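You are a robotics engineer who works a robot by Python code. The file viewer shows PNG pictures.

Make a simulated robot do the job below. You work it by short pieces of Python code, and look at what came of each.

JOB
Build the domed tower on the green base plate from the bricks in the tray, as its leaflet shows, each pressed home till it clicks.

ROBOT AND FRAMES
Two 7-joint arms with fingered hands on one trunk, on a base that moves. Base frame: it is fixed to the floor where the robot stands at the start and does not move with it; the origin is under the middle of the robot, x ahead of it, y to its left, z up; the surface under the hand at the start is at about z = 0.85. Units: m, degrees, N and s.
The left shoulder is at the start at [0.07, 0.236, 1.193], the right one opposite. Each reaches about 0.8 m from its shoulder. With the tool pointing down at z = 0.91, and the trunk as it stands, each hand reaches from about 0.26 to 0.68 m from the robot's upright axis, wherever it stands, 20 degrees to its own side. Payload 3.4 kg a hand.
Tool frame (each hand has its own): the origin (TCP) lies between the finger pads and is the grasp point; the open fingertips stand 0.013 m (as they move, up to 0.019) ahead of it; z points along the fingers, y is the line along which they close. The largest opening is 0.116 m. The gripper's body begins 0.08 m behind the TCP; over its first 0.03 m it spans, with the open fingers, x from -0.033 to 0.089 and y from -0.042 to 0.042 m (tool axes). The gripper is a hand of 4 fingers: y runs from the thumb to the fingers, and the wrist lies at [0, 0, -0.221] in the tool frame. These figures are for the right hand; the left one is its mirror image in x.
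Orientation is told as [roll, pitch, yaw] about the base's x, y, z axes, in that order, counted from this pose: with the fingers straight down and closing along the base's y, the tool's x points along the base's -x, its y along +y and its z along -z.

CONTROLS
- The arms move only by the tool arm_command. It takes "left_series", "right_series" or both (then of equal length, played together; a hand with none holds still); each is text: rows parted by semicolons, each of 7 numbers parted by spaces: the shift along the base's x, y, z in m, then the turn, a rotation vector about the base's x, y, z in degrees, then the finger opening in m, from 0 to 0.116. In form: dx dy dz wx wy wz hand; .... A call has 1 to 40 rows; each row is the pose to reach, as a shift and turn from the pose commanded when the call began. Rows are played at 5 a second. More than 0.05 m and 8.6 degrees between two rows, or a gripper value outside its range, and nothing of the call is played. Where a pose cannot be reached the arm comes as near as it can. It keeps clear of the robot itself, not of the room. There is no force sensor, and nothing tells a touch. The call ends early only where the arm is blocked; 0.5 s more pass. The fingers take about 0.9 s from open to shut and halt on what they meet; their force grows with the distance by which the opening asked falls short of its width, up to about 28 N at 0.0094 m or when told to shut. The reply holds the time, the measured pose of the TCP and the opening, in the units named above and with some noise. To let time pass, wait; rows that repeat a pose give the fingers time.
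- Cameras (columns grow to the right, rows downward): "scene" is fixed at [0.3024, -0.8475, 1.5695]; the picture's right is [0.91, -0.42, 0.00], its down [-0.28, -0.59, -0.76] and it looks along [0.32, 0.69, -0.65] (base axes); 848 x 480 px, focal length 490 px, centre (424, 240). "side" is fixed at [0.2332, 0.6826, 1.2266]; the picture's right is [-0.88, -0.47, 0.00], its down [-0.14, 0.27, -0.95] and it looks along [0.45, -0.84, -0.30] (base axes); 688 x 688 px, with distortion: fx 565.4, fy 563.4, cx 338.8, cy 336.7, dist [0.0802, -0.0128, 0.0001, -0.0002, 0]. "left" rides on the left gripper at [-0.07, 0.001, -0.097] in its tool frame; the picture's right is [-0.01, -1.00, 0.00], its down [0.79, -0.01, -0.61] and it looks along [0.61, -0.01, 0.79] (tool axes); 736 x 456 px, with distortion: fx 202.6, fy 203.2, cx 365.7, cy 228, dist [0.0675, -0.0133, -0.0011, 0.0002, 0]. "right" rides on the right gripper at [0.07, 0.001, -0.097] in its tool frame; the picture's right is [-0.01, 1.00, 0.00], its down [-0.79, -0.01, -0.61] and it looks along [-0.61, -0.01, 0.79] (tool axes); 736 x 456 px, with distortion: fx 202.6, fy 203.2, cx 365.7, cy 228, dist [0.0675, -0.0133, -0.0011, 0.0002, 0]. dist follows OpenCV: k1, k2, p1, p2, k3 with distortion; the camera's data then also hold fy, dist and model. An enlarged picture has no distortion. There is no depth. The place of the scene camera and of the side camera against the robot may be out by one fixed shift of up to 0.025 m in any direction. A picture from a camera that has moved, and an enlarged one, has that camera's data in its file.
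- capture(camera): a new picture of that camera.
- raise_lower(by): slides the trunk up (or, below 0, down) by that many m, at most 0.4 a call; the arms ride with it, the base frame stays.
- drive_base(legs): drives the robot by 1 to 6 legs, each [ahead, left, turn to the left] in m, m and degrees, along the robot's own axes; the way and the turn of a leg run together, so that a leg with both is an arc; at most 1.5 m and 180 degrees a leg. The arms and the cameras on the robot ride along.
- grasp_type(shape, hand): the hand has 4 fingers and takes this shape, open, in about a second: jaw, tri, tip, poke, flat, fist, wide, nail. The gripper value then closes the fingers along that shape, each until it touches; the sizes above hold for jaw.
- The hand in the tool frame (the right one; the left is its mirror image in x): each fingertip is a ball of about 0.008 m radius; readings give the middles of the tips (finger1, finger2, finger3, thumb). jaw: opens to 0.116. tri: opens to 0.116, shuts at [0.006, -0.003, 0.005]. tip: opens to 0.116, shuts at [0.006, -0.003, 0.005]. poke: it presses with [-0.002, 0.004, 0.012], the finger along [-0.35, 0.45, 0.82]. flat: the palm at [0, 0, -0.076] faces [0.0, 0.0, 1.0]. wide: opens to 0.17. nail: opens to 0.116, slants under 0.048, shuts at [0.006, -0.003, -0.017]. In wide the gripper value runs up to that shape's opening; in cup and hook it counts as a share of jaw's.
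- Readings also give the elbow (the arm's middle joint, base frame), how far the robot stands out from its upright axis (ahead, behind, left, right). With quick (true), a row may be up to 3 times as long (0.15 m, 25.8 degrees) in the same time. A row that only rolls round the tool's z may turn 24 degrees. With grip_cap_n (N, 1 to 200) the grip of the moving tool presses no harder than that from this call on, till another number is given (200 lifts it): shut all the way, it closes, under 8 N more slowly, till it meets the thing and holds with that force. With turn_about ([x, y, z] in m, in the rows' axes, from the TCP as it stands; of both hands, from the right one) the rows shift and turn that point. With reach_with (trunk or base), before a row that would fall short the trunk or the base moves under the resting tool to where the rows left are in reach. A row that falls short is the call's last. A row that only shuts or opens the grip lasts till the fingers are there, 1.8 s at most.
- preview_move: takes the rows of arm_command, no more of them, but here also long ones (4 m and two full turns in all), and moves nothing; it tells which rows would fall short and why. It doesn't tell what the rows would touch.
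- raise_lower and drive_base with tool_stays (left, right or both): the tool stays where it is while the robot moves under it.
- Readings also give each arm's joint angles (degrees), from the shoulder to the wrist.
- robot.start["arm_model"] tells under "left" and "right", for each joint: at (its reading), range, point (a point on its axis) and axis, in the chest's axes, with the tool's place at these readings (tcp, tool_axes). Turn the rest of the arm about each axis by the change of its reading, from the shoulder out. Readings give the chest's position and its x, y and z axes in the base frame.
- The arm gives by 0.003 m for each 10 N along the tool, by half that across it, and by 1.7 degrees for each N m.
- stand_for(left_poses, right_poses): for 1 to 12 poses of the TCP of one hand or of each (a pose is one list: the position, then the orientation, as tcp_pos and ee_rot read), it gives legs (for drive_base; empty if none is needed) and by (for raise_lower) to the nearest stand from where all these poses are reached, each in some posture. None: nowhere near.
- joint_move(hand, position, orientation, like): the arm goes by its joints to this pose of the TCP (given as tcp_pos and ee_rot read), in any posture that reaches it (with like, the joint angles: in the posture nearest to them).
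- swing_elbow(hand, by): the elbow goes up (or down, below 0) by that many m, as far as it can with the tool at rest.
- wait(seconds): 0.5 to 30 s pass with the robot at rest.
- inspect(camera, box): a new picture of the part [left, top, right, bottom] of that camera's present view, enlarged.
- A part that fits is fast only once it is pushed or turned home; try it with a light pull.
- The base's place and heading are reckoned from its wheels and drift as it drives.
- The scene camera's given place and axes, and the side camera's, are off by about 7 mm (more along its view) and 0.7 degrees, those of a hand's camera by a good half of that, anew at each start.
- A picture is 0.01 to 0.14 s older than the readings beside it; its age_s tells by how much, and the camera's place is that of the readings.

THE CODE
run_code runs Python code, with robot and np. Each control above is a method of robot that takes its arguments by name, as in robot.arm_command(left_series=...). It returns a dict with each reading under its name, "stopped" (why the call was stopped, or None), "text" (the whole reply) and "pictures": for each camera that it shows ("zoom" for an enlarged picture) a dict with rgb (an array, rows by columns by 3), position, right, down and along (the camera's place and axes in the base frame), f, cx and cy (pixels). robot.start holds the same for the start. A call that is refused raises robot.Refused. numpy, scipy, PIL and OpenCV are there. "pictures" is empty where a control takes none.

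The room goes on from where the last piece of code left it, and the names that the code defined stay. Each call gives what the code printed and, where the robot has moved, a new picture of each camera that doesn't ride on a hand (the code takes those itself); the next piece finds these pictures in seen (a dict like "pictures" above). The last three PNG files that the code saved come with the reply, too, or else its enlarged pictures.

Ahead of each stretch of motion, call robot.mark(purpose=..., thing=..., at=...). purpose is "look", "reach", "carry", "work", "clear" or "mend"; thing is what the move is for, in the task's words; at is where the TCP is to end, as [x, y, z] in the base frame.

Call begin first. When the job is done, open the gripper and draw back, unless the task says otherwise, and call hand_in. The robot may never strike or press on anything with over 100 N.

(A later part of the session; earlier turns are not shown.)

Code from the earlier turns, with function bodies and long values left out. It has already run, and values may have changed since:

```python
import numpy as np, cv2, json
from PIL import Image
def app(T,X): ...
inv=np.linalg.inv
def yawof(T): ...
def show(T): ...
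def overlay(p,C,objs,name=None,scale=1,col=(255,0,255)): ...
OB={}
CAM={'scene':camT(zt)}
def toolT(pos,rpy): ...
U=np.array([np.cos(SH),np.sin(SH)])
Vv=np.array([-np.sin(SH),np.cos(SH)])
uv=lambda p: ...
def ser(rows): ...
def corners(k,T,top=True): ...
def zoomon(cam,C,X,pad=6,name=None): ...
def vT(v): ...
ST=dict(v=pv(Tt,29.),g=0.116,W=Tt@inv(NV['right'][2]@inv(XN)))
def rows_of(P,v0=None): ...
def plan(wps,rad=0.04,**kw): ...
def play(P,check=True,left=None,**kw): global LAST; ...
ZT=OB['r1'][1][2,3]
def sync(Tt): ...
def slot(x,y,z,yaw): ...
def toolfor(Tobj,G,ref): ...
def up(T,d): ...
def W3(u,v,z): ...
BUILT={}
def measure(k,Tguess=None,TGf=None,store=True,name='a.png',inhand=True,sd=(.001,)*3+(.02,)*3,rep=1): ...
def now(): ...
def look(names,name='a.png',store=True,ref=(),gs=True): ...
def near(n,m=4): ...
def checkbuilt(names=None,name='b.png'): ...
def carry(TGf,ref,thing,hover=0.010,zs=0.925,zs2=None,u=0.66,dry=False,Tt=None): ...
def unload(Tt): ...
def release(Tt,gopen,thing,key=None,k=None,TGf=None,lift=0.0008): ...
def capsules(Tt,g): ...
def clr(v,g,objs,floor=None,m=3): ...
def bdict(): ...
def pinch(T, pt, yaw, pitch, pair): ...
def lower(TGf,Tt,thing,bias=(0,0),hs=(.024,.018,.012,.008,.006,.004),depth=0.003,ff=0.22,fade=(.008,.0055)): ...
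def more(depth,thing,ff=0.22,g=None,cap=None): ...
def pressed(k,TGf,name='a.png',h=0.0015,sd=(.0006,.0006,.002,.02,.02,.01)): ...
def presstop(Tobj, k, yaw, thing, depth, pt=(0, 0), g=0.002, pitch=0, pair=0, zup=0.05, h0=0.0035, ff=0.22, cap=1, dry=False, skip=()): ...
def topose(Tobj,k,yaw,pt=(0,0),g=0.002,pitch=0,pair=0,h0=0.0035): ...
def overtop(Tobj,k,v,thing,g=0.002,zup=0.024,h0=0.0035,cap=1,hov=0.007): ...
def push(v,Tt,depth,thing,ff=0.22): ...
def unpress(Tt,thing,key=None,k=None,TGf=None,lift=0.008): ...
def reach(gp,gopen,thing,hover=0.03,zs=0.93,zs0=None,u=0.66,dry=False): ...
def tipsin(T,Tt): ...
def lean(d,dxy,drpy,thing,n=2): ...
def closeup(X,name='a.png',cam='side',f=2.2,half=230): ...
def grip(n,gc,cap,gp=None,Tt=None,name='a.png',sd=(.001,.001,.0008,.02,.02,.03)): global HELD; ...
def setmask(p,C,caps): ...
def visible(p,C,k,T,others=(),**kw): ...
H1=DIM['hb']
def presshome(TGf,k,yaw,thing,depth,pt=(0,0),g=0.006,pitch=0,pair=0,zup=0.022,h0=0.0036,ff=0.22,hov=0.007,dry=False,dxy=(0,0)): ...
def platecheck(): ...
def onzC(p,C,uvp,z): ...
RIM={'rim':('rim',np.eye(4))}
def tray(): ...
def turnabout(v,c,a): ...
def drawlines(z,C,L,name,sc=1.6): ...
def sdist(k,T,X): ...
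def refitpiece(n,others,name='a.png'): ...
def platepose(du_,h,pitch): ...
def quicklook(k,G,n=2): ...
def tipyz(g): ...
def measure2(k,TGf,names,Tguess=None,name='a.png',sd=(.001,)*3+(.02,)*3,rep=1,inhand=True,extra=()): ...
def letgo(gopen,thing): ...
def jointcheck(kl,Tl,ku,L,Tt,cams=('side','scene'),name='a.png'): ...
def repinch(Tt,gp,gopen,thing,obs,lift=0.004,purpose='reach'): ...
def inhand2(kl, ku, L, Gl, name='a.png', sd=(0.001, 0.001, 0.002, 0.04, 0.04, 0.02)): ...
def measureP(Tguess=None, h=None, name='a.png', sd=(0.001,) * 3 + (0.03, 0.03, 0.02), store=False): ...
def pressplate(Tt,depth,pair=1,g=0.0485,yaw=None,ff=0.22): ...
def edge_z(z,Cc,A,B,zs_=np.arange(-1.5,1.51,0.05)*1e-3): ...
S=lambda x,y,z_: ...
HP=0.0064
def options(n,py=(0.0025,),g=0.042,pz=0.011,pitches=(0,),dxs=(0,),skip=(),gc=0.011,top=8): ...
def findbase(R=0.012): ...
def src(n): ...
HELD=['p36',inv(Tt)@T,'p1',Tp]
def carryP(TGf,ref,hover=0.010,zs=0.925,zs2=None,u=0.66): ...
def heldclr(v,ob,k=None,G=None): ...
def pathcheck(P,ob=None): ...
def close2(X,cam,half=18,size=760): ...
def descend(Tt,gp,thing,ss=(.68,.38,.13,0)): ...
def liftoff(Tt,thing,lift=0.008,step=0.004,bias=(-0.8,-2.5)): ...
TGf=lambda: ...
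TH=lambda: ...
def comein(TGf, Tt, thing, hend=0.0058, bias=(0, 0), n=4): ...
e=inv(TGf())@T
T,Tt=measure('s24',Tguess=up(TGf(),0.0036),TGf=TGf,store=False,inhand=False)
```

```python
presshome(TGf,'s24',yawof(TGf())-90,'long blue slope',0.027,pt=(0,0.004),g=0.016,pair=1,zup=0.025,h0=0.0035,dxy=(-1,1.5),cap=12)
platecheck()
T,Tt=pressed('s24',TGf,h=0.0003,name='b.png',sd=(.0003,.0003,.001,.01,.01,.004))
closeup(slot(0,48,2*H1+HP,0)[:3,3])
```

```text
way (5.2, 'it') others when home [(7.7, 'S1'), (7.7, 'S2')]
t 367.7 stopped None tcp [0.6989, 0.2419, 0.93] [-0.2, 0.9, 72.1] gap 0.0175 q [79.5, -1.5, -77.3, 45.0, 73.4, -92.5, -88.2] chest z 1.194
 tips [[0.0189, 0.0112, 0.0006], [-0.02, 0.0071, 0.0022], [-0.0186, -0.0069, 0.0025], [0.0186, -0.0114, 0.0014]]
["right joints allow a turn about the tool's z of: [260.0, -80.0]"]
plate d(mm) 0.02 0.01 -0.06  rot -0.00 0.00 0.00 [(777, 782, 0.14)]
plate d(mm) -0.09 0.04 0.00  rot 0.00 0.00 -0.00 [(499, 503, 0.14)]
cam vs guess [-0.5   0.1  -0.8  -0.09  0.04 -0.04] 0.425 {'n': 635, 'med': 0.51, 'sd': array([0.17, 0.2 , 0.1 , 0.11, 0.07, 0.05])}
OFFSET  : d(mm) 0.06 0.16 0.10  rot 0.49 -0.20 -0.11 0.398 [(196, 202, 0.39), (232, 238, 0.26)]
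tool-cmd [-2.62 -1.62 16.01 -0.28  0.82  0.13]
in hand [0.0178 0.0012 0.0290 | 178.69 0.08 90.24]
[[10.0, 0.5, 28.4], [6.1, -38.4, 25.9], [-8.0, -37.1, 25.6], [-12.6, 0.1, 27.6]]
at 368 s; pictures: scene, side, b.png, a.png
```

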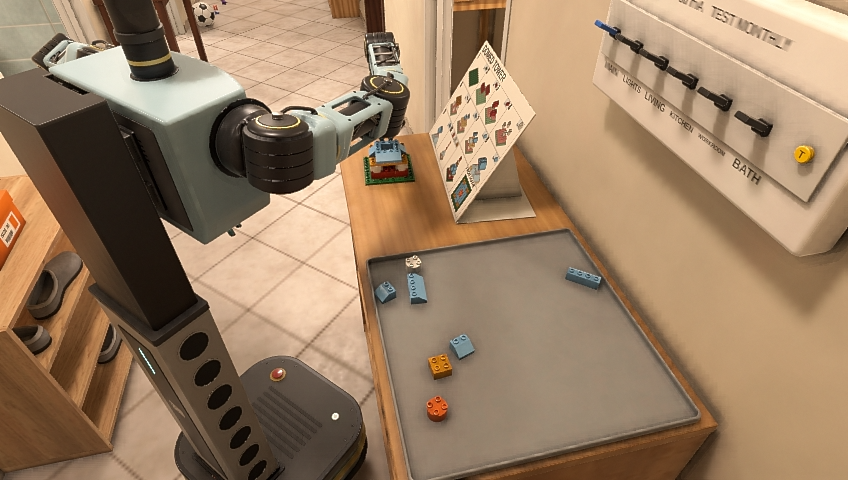

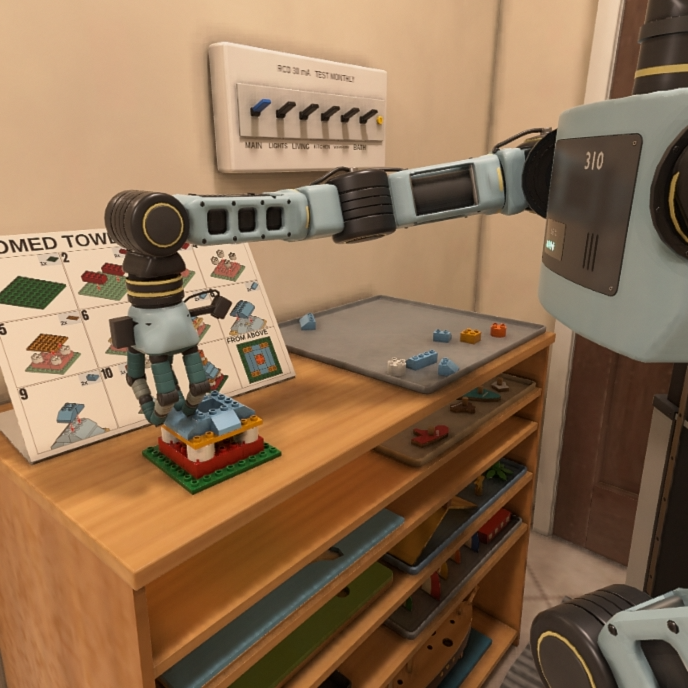

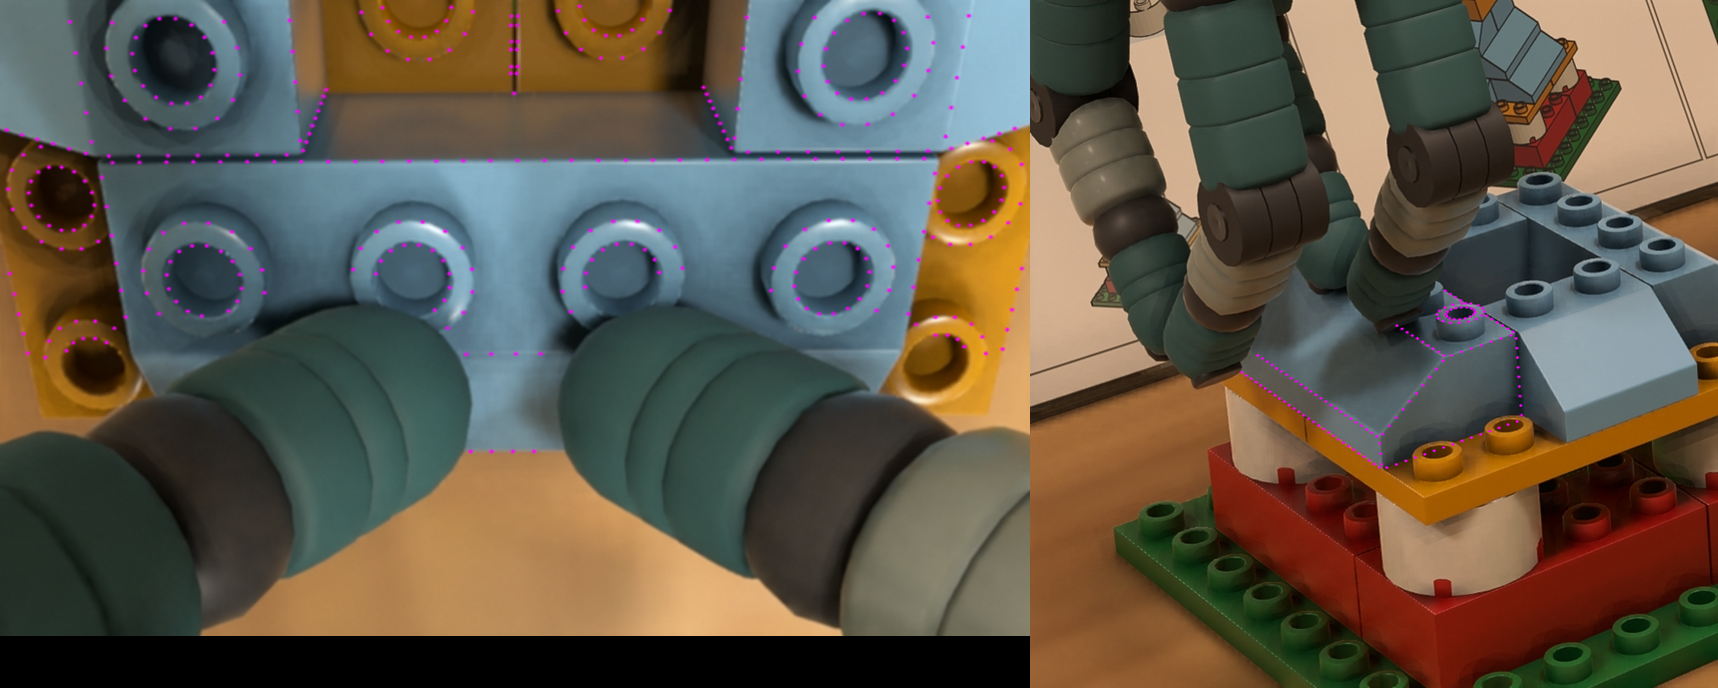

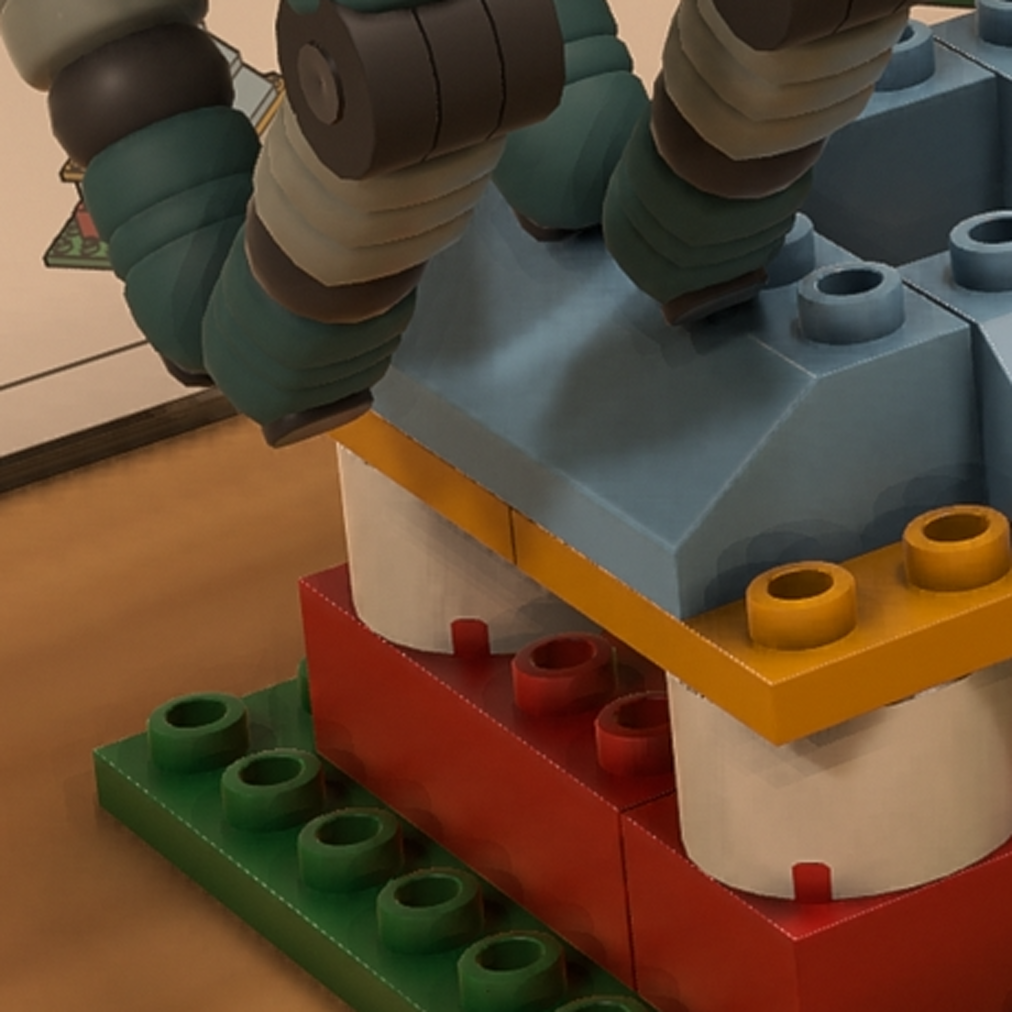

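```python
BUILT['LB']=('s24',inv(OB['base'][1])@TGf())
liftoff(Tt,'long blue slope',lift=0.010)
checkbuilt(['LA','LB','P1','P2'],name=None); sync(now())
def pinchr(T,pt,yaw,pitch,pair,roll=0):
    R=toolT([0,0,0],[roll,pitch,yaw]); return np.r_[app(T,pt)[0]-R[:3,:3]@np.array([pair*.019,0,.0048]),roll,pitch,yaw]
def search(n,ys,zs,gs,dxs,pitches,rolls,yaws=(-90,),pairs=(1,),gc=0.044,top=8,skip=()):
    Ts=OB[n][1]; ob={k:v for k,v in tray().items() if k!='base' and k not in skip and (k=='rim' or 'rim' in k or np.linalg.norm(v[1][:2,3]-Ts[:2,3])<0.13)}; oth={k:v for k,v in ob.items() if k!=n}; out=[]
    for yw in yaws:
     for pr in pairs:
      for y in ys:
       for z in zs:
        for g in gs:
         for dx in dxs:
          for p in pitches:
           for r in rolls:
            gp=pinchr(Ts,[dx,y,z],(yawof(Ts)+yw+180)%360-180,-pr*p,pr,r)
            c=min(clr(gp+[0,0,h,0,0,0],g,ob,floor=ZT,m=1)[0] for h in (0,.006,.012)); c2=clr(gp,gc,oth,m=1)[0]
            out.append((min(c[0],c2[0]),round(gp[5]),pr,'y',y,'z',z,'g',g,'dx',dx,'p',-pr*p,'r',r,c,c2))
    for o in sorted(out,reverse=True)[:top]: print(n,o)
print(RIM.keys())
for k,(kk,TT) in RIM.items():
    print(k,[ (n,round(float(sdist(kk,TT,corners(*OB[n])).min()*1e3),1)) for n in ('L4','w1','s1','L1')])
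search('L4',(0.006,0.009),(0.013,0.015),(0.068,0.072),(0,0.002),(0,10),(0,-5,5))
search('L1',(0.006,0.009),(0.013,0.015),(0.068,0.072),(0,-0.002),(0,10),(0,-5,5))
```

```text
t 369.8 stopped None tcp [0.6977, 0.2383, 0.9409] [0.0, 0.3, 72.1] gap 0.015 q [79.6, 1.9, -76.2, 52.0, 73.6, -93.9, -85.0] chest z 1.1938
 tips [[0.0189, 0.0164, 0.005], [-0.0185, 0.0156, 0.0054], [-0.0185, -0.0169, 0.0047], [0.0186, -0.0167, 0.0047]]
["right joints allow a turn about the tool's z of: [260.0, -80.0]"]
plate d(mm) 0.35 -1.95 -0.01  rot 0.00 -0.00 -0.05 [(778, 786, 0.14)]
P1 height error mm -0.02 0.43 [(373, 375, 0.26)]
P2 height error mm 5.99 0.51 [(37, 67, 0.11)]
LA height error mm -0.02 0.4 [(310, 310, 0.26)]
LB height error mm 0.06 0.32 [(216, 220, 0.4)]
dict_keys(['rim'])
rim [('L4', -2.1), ('w1', 17.8), ('s1', 0.3), ('L1', 64.4)]
L4 (2.1, 36, 1, 'y', 0.009, 'z', 0.015, 'g', 0.072, 'dx', 0.002, 'p', -10, 'r', -5, (2.1, 'L4'), (4.9, 'rim'))
L4 (2.1, 36, 1, 'y', 0.009, 'z', 0.015, 'g', 0.068, 'dx', 0, 'p', -10, 'r', -5, (2.1, 'L4'), (5.5, 'rim'))
L4 (1.5, 36, 1, 'y', 0.009, 'z', 0.015, 'g', 0.072, 'dx', 0, 'p', -10, 'r', -5, (1.5, 'rim'), (5.5, 'rim'))
L4 (1.3, 36, 1, 'y', 0.006, 'z', 0.015, 'g', 0.072, 'dx', 0.002, 'p', -10, 'r', -5, (1.3, 'rim'), (5.8, 'rim'))
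L4 (1.0, 36, 1, 'y', 0.006, 'z', 0.015, 'g', 0.068, 'dx', 0, 'p', -10, 'r', -5, (1.0, 'rim'), (6.3, 'rim'))
L4 (0.7, 36, 1, 'y', 0.006, 'z', 0.015, 'g', 0.072, 'dx', 0, 'p', -10, 'r', -5, (0.7, 'rim'), (6.3, 'rim'))
L4 (0.7, 36, 1, 'y', 0.006, 'z', 0.015, 'g', 0.068, 'dx', 0, 'p', 0, 'r', -5, (0.7, 'rim'), (0.7, 'rim'))
L4 (0.3, 36, 1, 'y', 0.009, 'z', 0.015, 'g', 0.068, 'dx', 0.002, 'p', -10, 'r', 0, (0.3, 'L4'), (2.3, 'rim'))
L1 (0.1, -18, 1, 'y', 0.009, 'z', 0.015, 'g', 0.068, 'dx', -0.002, 'p', 0, 'r', 5, (0.1, 'L1'), (9.0, 'w1'))
L1 (0.1, -18, 1, 'y', 0.009, 'z', 0.015, 'g', 0.068, 'dx', -0.002, 'p', -10, 'r', 5, (0.1, 'L1'), (9.6, 'w1'))
L1 (0.1, -18, 1, 'y', 0.009, 'z', 0.013, 'g', 0.068, 'dx', -0.002, 'p', 0, 'r', 5, (0.1, 'L1'), (7.9, 'w1'))
L1 (0.1, -18, 1, 'y', 0.009, 'z', 0.013, 'g', 0.068, 'dx', -0.002, 'p', -10, 'r', 5, (0.1, 'L1'), (8.7, 'w1'))
L1 (0.1, -18, 1, 'y', 0.006, 'z', 0.015, 'g', 0.068, 'dx', -0.002, 'p', -10, 'r', 5, (0.1, 'L1'), (8.8, 'w1'))
L1 (0.0, -18, 1, 'y', 0.006, 'z', 0.015, 'g', 0.068, 'dx', -0.002, 'p', 0, 'r', 5, (0.0, 'w1'), (8.6, 'w1'))
L1 (-0.1, -18, 1, 'y', 0.009, 'z', 0.015, 'g', 0.072, 'dx', -0.002, 'p', -10, 'r', 5, (-0.1, 'w1'), (9.6, 'w1'))
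L1 (-0.1, -18, 1, 'y', 0.006, 'z', 0.013, 'g', 0.068, 'dx', -0.002, 'p', -10, 'r', 5, (-0.1, 'w1'), (7.8, 'w1'))
at 370 s; pictures: scene, side, 1709_zoom.png, 1710_zoom.png, 1711_zoom.png
```

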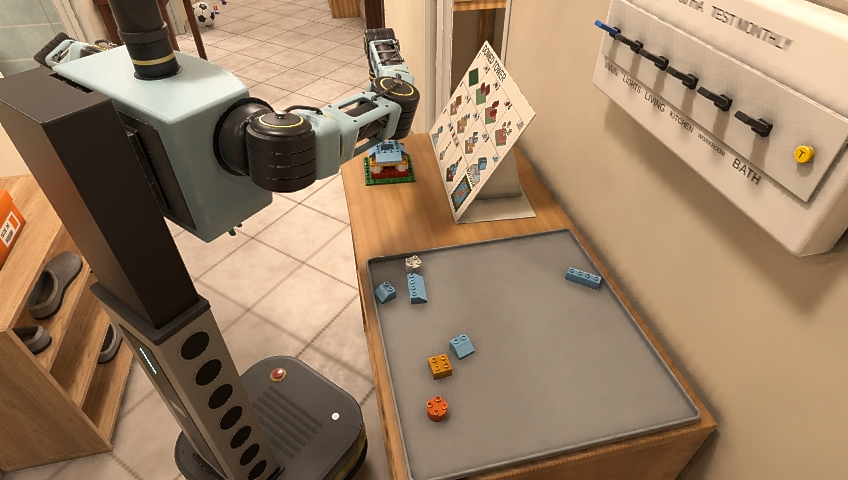

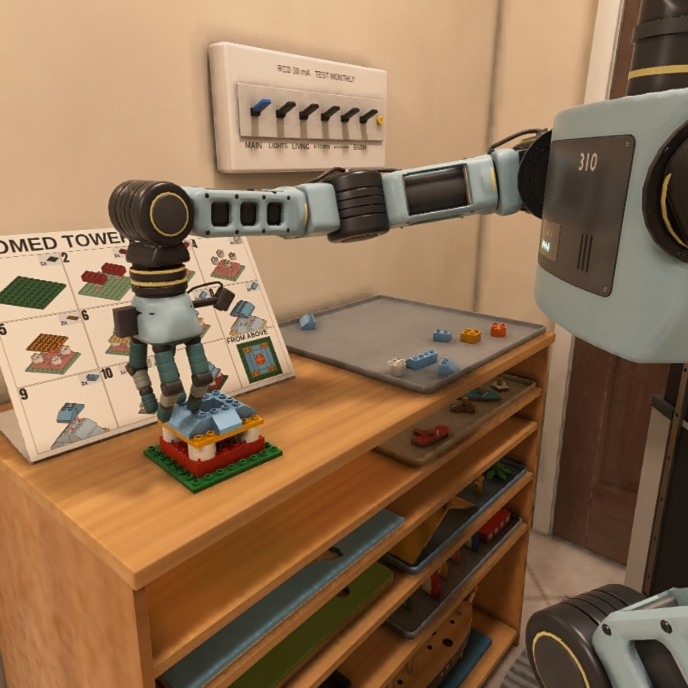

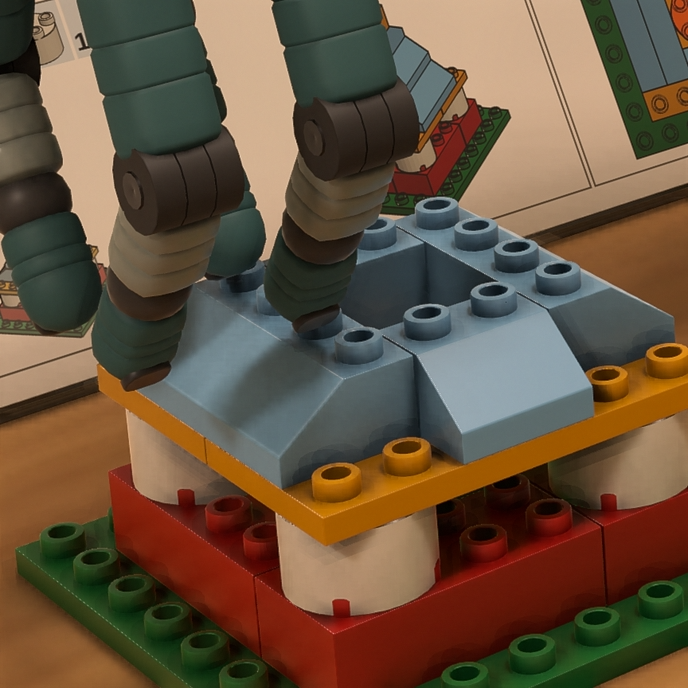

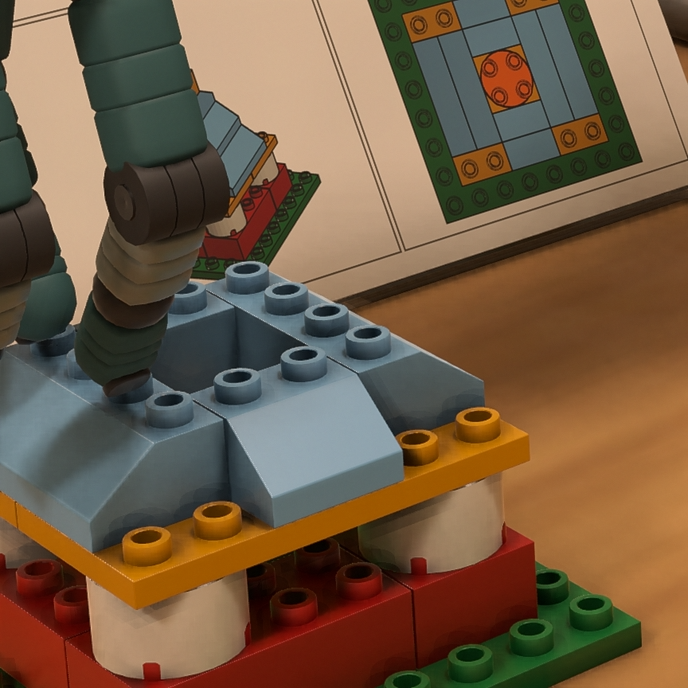

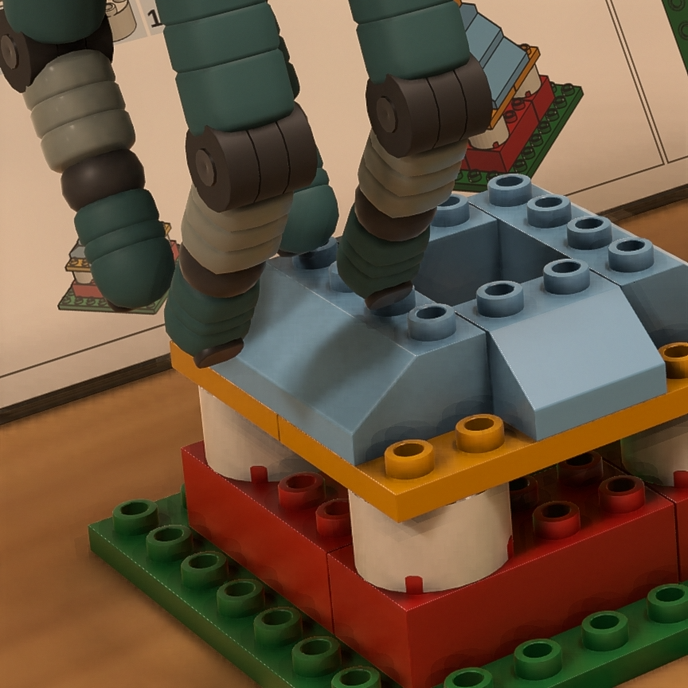

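```python
def ballz(gp,g,T): 
    y,z=tipyz(g); return (app(inv(T)@vT(gp),[[.019,y,z],[.019,-y,z]])*1e3).round(1).tolist()
Ts=OB['L1'][1]; ob={k:tray()[k] for k in ('L1','w1','s1','rim')}; out=[]
for y in (.006,.008,.010):
  for z in (.012,.0135):
    for g in (.068,.072):
      for dx in (0,-.001,-.002,-.003):
        for r in (0,4):
          for dy in (0,5,10):
            gp=pinchr(Ts,[dx,y,z],yawof(Ts)-90+dy,-10,1,r)
            cs=[clr(gp+[0,0,h,0,0,0],g,ob,floor=ZT,m=1)[0] for h in (0,.006,.012)]
            out.append((min(cs),y,z,g,dx,r,dy,ballz(gp,g,Ts)))
for o in sorted(out,reverse=True)[:14]: print(o)
r=robot.inspect(camera='side',box=[0,290,300,470])['pictures']['zoom']; Image.fromarray(r['rgb']).save('a.png')
r=robot.inspect(camera='scene',box=[425,90,545,225])['pictures']['zoom']; Image.fromarray(cv2.resize(r['rgb'],None,fx=1.6,fy=1.6,interpolation=cv2.INTER_CUBIC)).save('b.png')
```

```text
((1.6, 'w1'), 0.01, 0.0135, 0.072, -0.002, 0, 5, [[41.8, 13.8, 13.5], [-45.8, 6.2, 13.5]])
((1.6, 'L1'), 0.006, 0.0135, 0.072, -0.002, 0, 10, [[41.3, 13.6, 13.5], [-45.3, -1.6, 13.5]])
((1.6, 'L1'), 0.006, 0.0135, 0.068, 0, 0, 10, [[41.4, 13.3, 13.5], [-41.4, -1.3, 13.5]])
((1.6, 'L1'), 0.006, 0.012, 0.072, -0.002, 0, 10, [[41.3, 13.6, 12.0], [-45.3, -1.6, 12.0]])
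((1.5, 'w1'), 0.006, 0.012, 0.068, 0, 0, 10, [[41.4, 13.3, 12.0], [-41.4, -1.3, 12.0]])
((1.5, 'floor'), 0.01, 0.0135, 0.072, -0.001, 4, 5, [[42.7, 14.4, 16.5], [-44.7, 5.6, 10.5]])
((1.5, 'floor'), 0.01, 0.0135, 0.072, -0.002, 4, 5, [[41.7, 14.4, 16.5], [-45.7, 5.6, 10.5]])
((1.5, 'floor'), 0.01, 0.0135, 0.068, 0, 4, 5, [[41.7, 14.2, 16.4], [-41.7, 5.8, 10.6]])
((1.5, 'floor'), 0.008, 0.0135, 0.072, -0.002, 4, 5, [[41.7, 12.4, 16.5], [-45.7, 3.6, 10.5]])
((1.5, 'floor'), 0.006, 0.0135, 0.072, 0, 4, 10, [[43.1, 14.1, 16.5], [-43.1, -2.1, 10.5]])
((1.5, 'floor'), 0.006, 0.0135, 0.072, -0.001, 4, 10, [[42.1, 14.1, 16.5], [-44.1, -2.1, 10.5]])
((1.4, 'w1'), 0.01, 0.012, 0.072, -0.002, 0, 5, [[41.8, 13.8, 12.0], [-45.8, 6.2, 12.0]])
((1.4, 'w1'), 0.008, 0.0135, 0.072, -0.001, 4, 10, [[42.1, 16.1, 16.5], [-44.1, -0.1, 10.5]])
((1.4, 'L1'), 0.008, 0.0135, 0.072, -0.002, 4, 10, [[41.1, 16.1, 16.5], [-45.1, -0.1, 10.5]])
at 370 s; pictures: a.png, b.png
```

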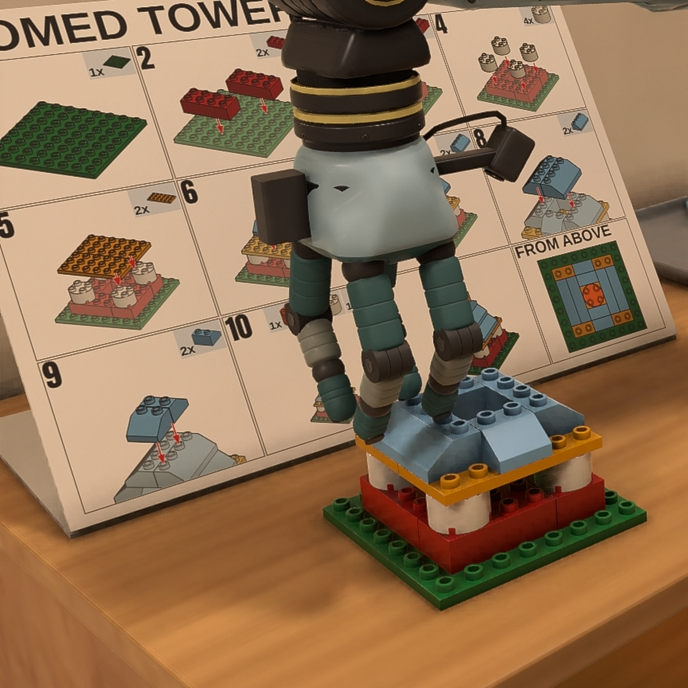

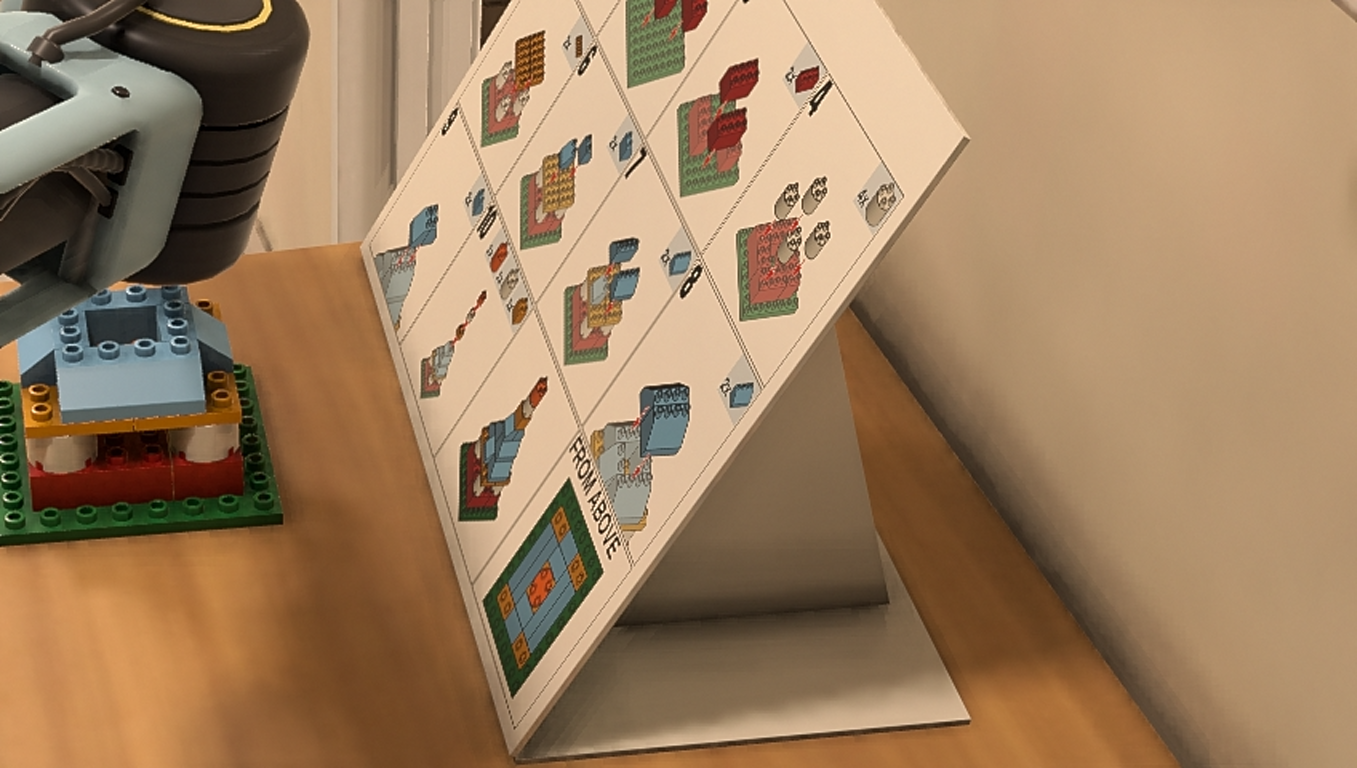

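```python
Ts=OB['L4'][1]; yw=yawof(Ts)-90; g=0.072; ob={k:tray()[k] for k in ('rim',)}
prof=[(.0015,.034),(.0015,.026),(.0015,.0208),(.0045,.0198),(.008,.018),(.0115,.0155),(.0145,.013),(.016,.012)]
for pit in (-10,-15):
  for dx,z in prof:
    v=pinchr(Ts,[dx,.005,z],yw,pit,1); Cs=capsules(vT(v),g); w=app(vT(v),[0,0,-.221])[0]
    print(pit,dx,z,v[:3].round(3),clr(v,g,ob,floor=ZT,m=2),'max u %.3f'%((Cs[:,:2]@U+Cs[:,3]).max()),'wrist',uv(w).round(3),w[2].round(3))
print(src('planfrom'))
```

```text
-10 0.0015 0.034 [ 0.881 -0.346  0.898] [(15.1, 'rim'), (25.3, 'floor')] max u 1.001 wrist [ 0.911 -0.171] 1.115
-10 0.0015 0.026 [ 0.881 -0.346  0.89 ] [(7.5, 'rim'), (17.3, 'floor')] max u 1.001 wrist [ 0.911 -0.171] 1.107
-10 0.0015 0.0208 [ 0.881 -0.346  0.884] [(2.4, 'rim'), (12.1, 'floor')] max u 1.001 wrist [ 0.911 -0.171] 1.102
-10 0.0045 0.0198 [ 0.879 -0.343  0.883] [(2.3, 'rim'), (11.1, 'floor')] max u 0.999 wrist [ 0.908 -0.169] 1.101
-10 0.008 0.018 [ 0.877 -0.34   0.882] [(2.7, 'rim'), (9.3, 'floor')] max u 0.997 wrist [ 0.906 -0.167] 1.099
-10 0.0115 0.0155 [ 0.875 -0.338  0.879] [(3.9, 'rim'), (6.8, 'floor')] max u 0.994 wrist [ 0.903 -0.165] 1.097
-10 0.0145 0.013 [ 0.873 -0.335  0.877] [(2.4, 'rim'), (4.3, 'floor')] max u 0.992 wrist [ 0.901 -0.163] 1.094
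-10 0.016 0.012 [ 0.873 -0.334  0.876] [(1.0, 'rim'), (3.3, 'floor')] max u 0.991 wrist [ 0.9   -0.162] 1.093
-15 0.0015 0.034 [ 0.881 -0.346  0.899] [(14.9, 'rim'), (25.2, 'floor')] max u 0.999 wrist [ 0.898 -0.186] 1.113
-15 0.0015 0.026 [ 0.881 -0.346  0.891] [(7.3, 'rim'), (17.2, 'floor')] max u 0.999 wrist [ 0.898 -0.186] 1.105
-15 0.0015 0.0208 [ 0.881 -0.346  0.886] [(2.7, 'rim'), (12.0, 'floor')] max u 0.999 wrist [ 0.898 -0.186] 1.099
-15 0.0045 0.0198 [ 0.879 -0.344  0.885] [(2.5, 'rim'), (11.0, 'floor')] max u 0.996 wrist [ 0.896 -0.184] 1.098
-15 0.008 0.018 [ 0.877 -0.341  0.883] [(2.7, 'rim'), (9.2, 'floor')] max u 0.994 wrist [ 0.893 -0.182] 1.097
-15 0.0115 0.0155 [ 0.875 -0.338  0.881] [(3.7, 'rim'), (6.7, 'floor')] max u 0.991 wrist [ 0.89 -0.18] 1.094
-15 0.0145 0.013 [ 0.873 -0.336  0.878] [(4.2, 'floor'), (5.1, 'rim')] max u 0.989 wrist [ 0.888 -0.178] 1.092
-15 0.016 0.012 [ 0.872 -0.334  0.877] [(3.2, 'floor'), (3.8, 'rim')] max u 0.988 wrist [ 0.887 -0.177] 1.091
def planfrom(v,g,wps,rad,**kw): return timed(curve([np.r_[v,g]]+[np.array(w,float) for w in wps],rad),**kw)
at 370 s; pictures: none, as the robot has not moved
```

```python
z=robot.inspect(camera='side',box=[190,30,340,180])['pictures']['zoom']; Image.fromarray(cv2.resize(z['rgb'],None,fx=1.5,fy=1.5,interpolation=cv2.INTER_CUBIC)).save('a.png'); ZW=z
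print({k:v for k,v in z.items() if k!='rgb'}); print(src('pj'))
z2=robot.inspect(camera='scene',box=[640,120,848,290])['pictures']['zoom']; Image.fromarray(z2['rgb']).save('b.png'); ZW2=z2
```

```text
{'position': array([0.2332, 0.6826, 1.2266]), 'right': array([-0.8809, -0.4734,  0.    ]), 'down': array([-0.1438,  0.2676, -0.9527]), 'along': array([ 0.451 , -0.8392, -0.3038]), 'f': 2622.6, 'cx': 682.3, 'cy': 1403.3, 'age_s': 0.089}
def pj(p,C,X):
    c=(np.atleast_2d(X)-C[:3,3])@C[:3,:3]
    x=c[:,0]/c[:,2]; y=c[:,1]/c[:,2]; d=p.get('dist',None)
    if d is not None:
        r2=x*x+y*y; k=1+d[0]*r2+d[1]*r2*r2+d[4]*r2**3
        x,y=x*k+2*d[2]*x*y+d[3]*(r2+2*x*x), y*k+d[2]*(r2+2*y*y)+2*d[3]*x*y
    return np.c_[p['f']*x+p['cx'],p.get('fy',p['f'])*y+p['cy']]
at 370 s; pictures: a.png, b.png
```

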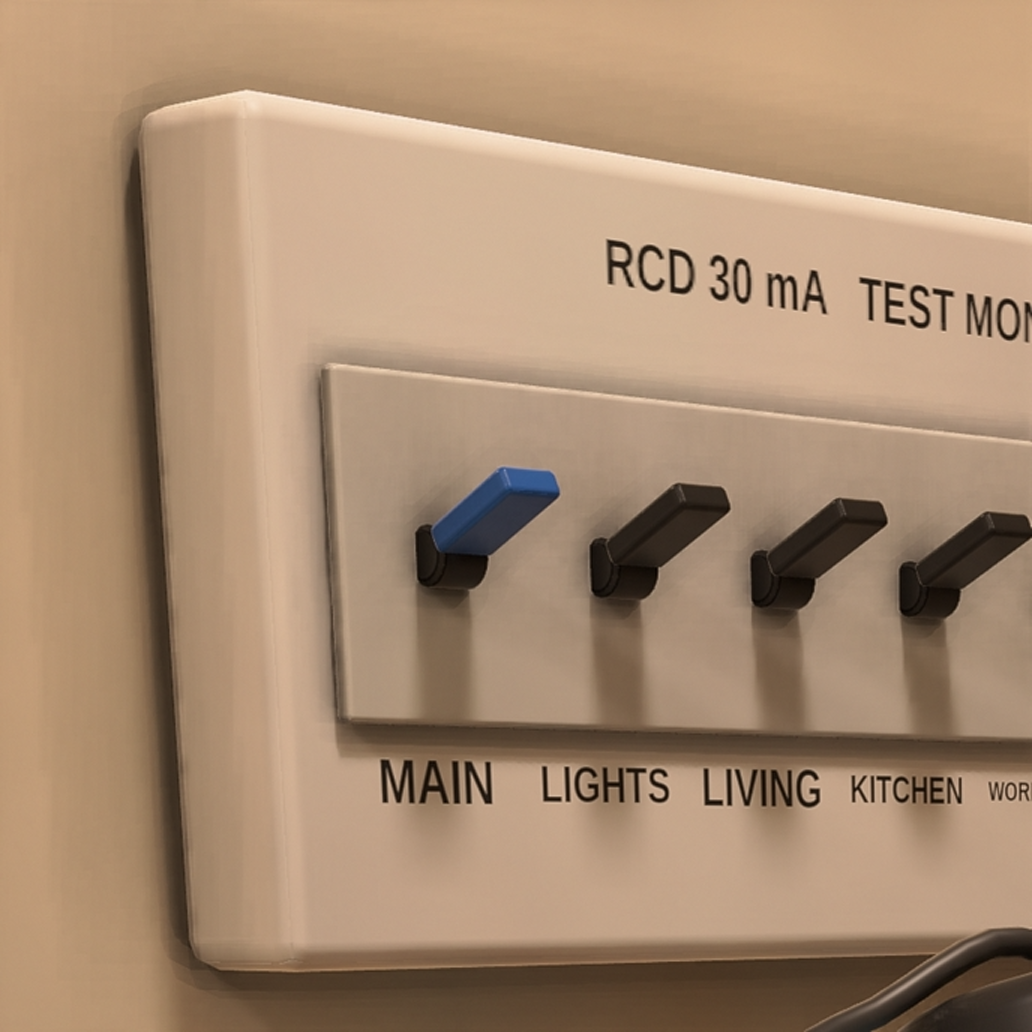

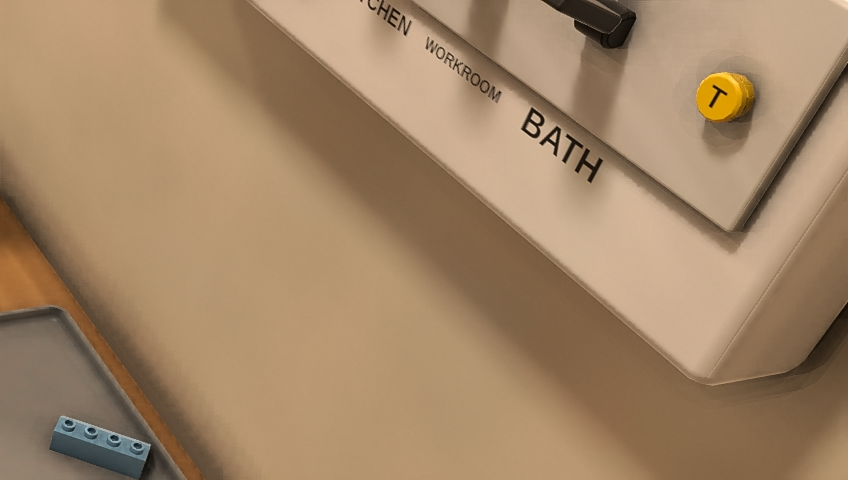

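```python
def rayz(z,C,u): d=C[:3,:3]@np.array([(u[0]-z['cx'])/z['f'],(u[1]-z['cy'])/z['f'],1]); return C[:3,3],d/np.linalg.norm(d)
def hitplane(o,d,n,c): t=(c-o@n)/(d@n); return o+t*d
nU=np.r_[U,0]; nV=np.r_[Vv,0]
# MAIN label centre in both cameras gives the front plane
z3=robot.inspect(camera='scene',box=[580,0,760,110])['pictures']['zoom']; Image.fromarray(cv2.resize(z3['rgb'],None,fx=1.5,fy=1.5,interpolation=cv2.INTER_CUBIC)).save('a.png'); ZW3=z3
for uf in (0.957,):
    o,d=rayz(ZW,CAM['side'],np.array([266,500])/1.5); p=hitplane(o,d,nU,uf); print('front-left',uv(p),p[2])
    o,d=rayz(ZW,CAM['side'],np.array([163,500])/1.5); q=hitplane(o,d,nV,uv(p)[1]); print('back-left',uv(q),q[2])
    o,d=rayz(ZW,CAM['side'],np.array([290,970])/1.5); print('bottom',hitplane(o,d,nU,uf))
    o,d=rayz(ZW2,CAM['scene'],np.array([710,384])); p=hitplane(o,d,nU,uf); print('front-right-bottom',uv(p),p[2])
    o,d=rayz(ZW2,CAM['scene'],np.array([802,368])); q=hitplane(o,d,nV,uv(p)[1]); print('back-right',uv(q),q[2])
```

```text
front-left [0.957 0.01 ] 1.3112118913803474
back-left [1.0016 0.01  ] 1.313692891858557
bottom [ 0.9357 -0.2009  1.1909]
front-right-bottom [ 0.957  -0.4617] 1.1932472856154541
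back-right [ 1.0005 -0.4617] 1.1927344168652796
at 370 s; pictures: a.png
```

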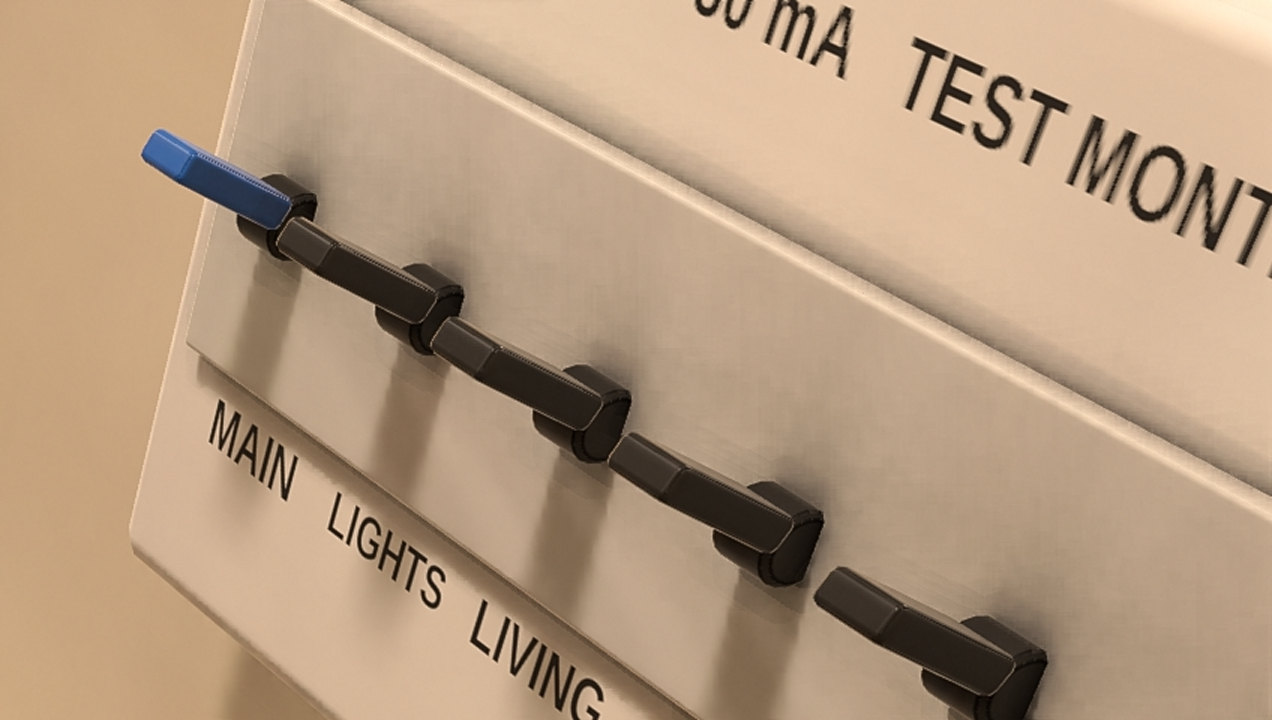

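```python
pit=5; g=0.072; ob={k:tray()[k] for k in ('rim',)}
prof=[(.0015,.040),(.0015,.026),(.0015,.0208),(.0045,.0198),(.008,.018),(.0115,.0155),(.014,.013),(.015,.012)]
for dx,z in prof:
    v=pinchr(Ts,[dx,.004,z],yw,pit,-1); Cs=capsules(vT(v),g); w=app(vT(v),[0,0,-.221])[0]; bb=app(vT(v),[[-.062,a,b] for a in (-.025,.025) for b in (-.08,-.125)]); pal=app(vT(v),[[a,b,-.1] for a in (-.033,.033) for b in (-.045,.045)])
    print(dx,z,v[:3].round(3),clr(v,g,ob,floor=ZT,m=2),'max u %.3f'%((Cs[:,:2]@U+Cs[:,3]).max()),'box %.3f palm %.3f'%((bb[:,:2]@U).max(),(pal[:,:2]@U).max()),'wrist',uv(w).round(3),w[2].round(3))
vh=pinchr(Ts,[.0015,.004,.036],yw,pit,-1); v0=ST['v'].copy()
def mid(p,s,g): return np.r_[p,v0[3:]+(vh[3:]-v0[3:])*s,g]
wps=[np.r_[v0[:2],0.962,v0[3:],ST['g']],mid(W3(0.655,0.08,0.958),.3,g),mid(W3(0.80,-0.12,0.925),.8,g),np.r_[vh[:2],vh[2]+0.011,vh[3:],g],np.r_[vh,g]]
P=plan(wps,rad=[.018,.1,.1,.011],ramp=(3,4)); ob=tray(); ob.update(bdict())
for p in P: Cs=capsules(vT(p[:6]),p[6]); w=app(vT(p[:6]),[0,0,-.221])[0]; print(p.round(3),clr(p[:6],p[6],ob,m=1),uv(p).round(3),'maxu %.3f'%((Cs[:,:2]@U+Cs[:,3]).max()),uv(w).round(3),w[2].round(3))
print(robot.preview_move(right_series=ser(rows_of(P)))['text'])
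```

```text
0.0015 0.04 [ 0.853 -0.367  0.902] [(20.6, 'rim'), (31.5, 'floor')] max u 0.985 box 0.979 palm 0.974 wrist [ 0.925 -0.155] 1.122
0.0015 0.026 [ 0.853 -0.367  0.888] [(6.7, 'rim'), (17.5, 'floor')] max u 0.985 box 0.979 palm 0.974 wrist [ 0.925 -0.155] 1.108
0.0015 0.0208 [ 0.853 -0.367  0.883] [(1.7, 'rim'), (12.3, 'floor')] max u 0.985 box 0.979 palm 0.974 wrist [ 0.925 -0.155] 1.103
0.0045 0.0198 [ 0.851 -0.364  0.882] [(1.8, 'rim'), (11.3, 'floor')] max u 0.983 box 0.977 palm 0.972 wrist [ 0.923 -0.153] 1.102
0.008 0.018 [ 0.849 -0.361  0.88 ] [(2.5, 'rim'), (9.5, 'floor')] max u 0.980 box 0.974 palm 0.969 wrist [ 0.92 -0.15] 1.1
0.0115 0.0155 [ 0.847 -0.359  0.877] [(4.1, 'rim'), (7.0, 'floor')] max u 0.977 box 0.972 palm 0.966 wrist [ 0.918 -0.148] 1.098
0.014 0.013 [ 0.845 -0.357  0.875] [(4.5, 'floor'), (5.6, 'rim')] max u 0.975 box 0.970 palm 0.964 wrist [ 0.916 -0.146] 1.095
0.015 0.012 [ 0.845 -0.356  0.874] [(3.5, 'floor'), (6.0, 'rim')] max u 0.975 box 0.969 palm 0.964 wrist [ 0.915 -0.146] 1.094
[ 0.693  0.24   0.951 -0.004  0.225 72.021  0.016] [(12.5, 'LB')] [0.622 0.387] maxu 0.683 [0.623 0.388] 1.172
[ 0.69   0.221  0.962 -0.004  0.313 71.363  0.016] [(22.8, 'S2')] [0.624 0.368] maxu 0.685 [0.625 0.369] 1.183
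[ 0.686  0.186  0.961 -0.004  0.478 70.128  0.026] [(22.2, 'LB')] [0.628 0.333] maxu 0.692 [0.628 0.334] 1.182
[ 0.681  0.144  0.961 -0.004  0.671 68.688  0.026] [(21.6, 'LA')] [0.633 0.291] maxu 0.697 [0.633 0.294] 1.182
[ 0.676  0.103  0.96  -0.004  0.863 67.247  0.041] [(37.8, 'LA')] [0.637 0.25 ] maxu 0.706 [0.638 0.253] 1.181
[ 0.672  0.062  0.96  -0.004  1.056 65.806  0.041] [(64.5, 'LA')] [0.641 0.209] maxu 0.710 [0.642 0.213] 1.181
[ 0.667  0.02   0.959 -0.003  1.251 64.343  0.056] [(98.3, 'LA')] [0.646 0.167] maxu 0.719 [0.647 0.172] 1.18
[ 0.666 -0.021  0.958 -0.003  1.481 62.62   0.056] [(124.9, 'rim')] [0.654 0.127] maxu 0.727 [0.655 0.132] 1.179
[ 0.669 -0.062  0.955 -0.003  1.762 60.517  0.067] [(94.3, 'rim')] [0.666 0.087] maxu 0.741 [0.668 0.094] 1.176
[ 0.677 -0.103  0.952 -0.003  2.088 58.08   0.072] [(74.7, 'rim')] [0.683 0.049] maxu 0.759 [0.685 0.057] 1.172
[ 0.689 -0.142  0.947 -0.002  2.454 55.339  0.072] [(68.2, 'rim')] [0.704 0.014] maxu 0.779 [0.707 0.022] 1.168
[ 0.705 -0.18   0.941 -0.002  2.85  52.379  0.072] [(62.7, 'rim')] [ 0.728 -0.02 ] maxu 0.803 [ 0.732 -0.01 ] 1.162
[ 0.722 -0.218  0.936 -0.002  3.248 49.4    0.072] [(55.6, 'rim')] [ 0.752 -0.053] maxu 0.827 [ 0.758 -0.042] 1.157
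[ 0.74  -0.255  0.93  -0.001  3.642 46.451  0.072] [(60.6, 'rim')] [ 0.778 -0.085] maxu 0.853 [ 0.786 -0.073] 1.151
[ 0.763 -0.289  0.925 -0.001  4.026 43.577  0.072] [(53.4, 'L4')] [ 0.808 -0.113] maxu 0.882 [ 0.817 -0.1  ] 1.145
[ 0.79  -0.32   0.919 -0.001  4.388 40.87   0.072] [(26.8, 'L4')] [ 0.842 -0.137] maxu 0.915 [ 0.852 -0.123] 1.14
[ 0.817 -0.341  0.915 -0.     4.66  38.83   0.072] [(20.9, 'L4')] [ 0.873 -0.152] maxu 0.946 [ 0.884 -0.138] 1.135
[ 0.838 -0.356  0.911 -0.     4.861 37.33   0.072] [(17.4, 'L4')] [ 0.896 -0.162] maxu 0.969 [ 0.908 -0.148] 1.131
[ 0.851 -0.366  0.906 -0.     4.986 36.392  0.072] [(16.3, 'L4')] [ 0.911 -0.168] maxu 0.983 [ 0.923 -0.154] 1.126
[ 0.853 -0.367  0.898  0.     5.    36.289  0.072] [(11.0, 'L4')] [ 0.913 -0.169] maxu 0.985 [ 0.925 -0.155] 1.118
every row is in reach
right fingertips at the last pose, as now bent (base frame): [[0.831, -0.367, 0.896], [0.862, -0.345, 0.892], [0.881, -0.37, 0.892], [0.85, -0.393, 0.895]]
at 370 s; pictures: scene, side
```

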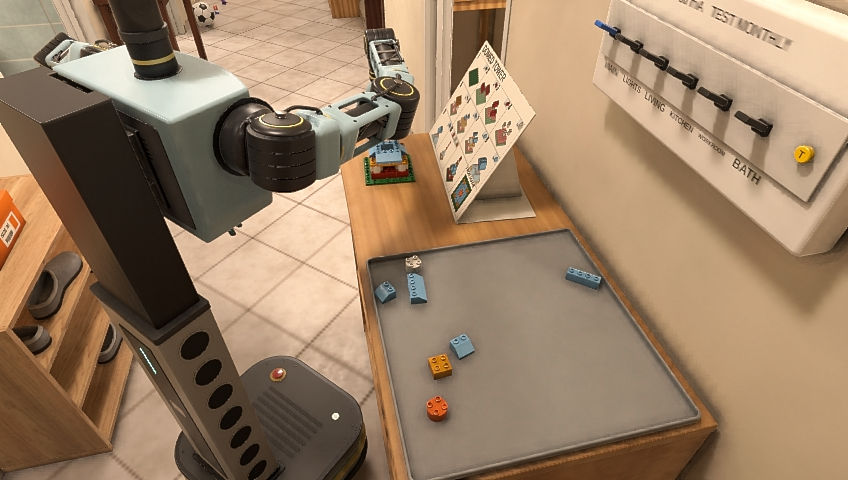

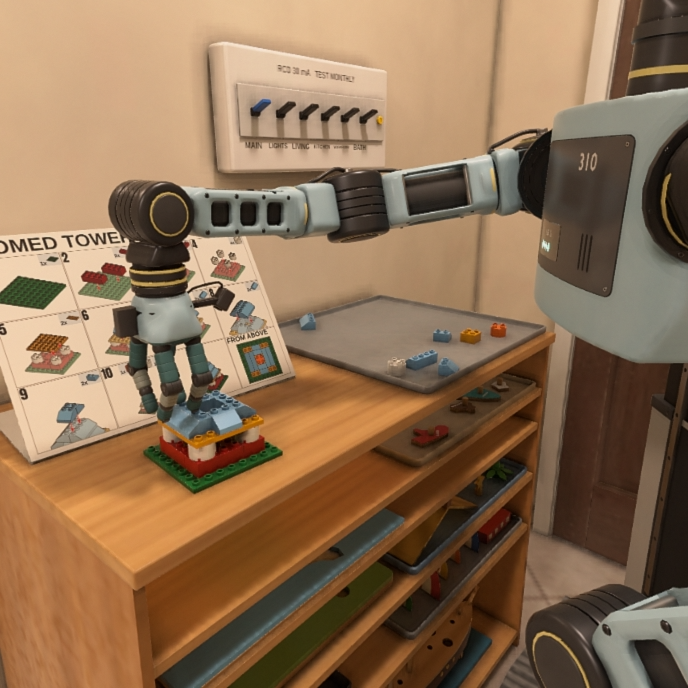

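```python
robot.mark(purpose='reach',thing='long blue slope',at=list(pinchr(Ts,[.015,.004,.012],yw,pit,-1)[:3])); play(P)
Z,C,Cn,Tt=look(['L4'],store=False,name=None); tipsin(Ts,Tt)
z=zoomon('right',C,corners('s24',Ts),pad=30)
kk,TT=RIM['rim']; print(kk,show(TT))
overlay(z,C,[('s24',Ts)],'a.png',scale=1.8); ZL=z; CL=C
```

```text
t 375.0 stopped None tcp [0.856, -0.3677, 0.8985] [0.1, 4.6, 35.9] gap 0.0726 q [61.6, 77.1, -67.7, 60.8, 85.4, -86.5, -114.4] chest z 1.1946
 tips [[0.0195, 0.0438, 0.0049], [-0.0192, 0.0442, 0.0049], [-0.0189, -0.044, 0.0054], [0.0191, -0.0439, 0.0053]]
["right joints allow a turn about the tool's z of: [280.0, -50.0]"]
cam vs guess [ 0.36  0.83  0.32  0.34  0.05 -0.03] 0.37 {'n': 295, 'med': 0.29, 'sd': array([0.38, 0.28, 0.16, 0.11, 0.14, 0.07])}
tool-cmd [-0.73 -0.18  1.21  0.12  0.12 -0.11]
tips in piece [[45.6, 43.0, 40.6], [46.0, 4.4, 37.1], [-42.2, 5.0, 36.5], [-42.1, 42.8, 40.0]]
rim [0.0000 0.0000 0.0000 | 0.00 0.00 0.00]
at 375 s; pictures: scene, side, a.png
```

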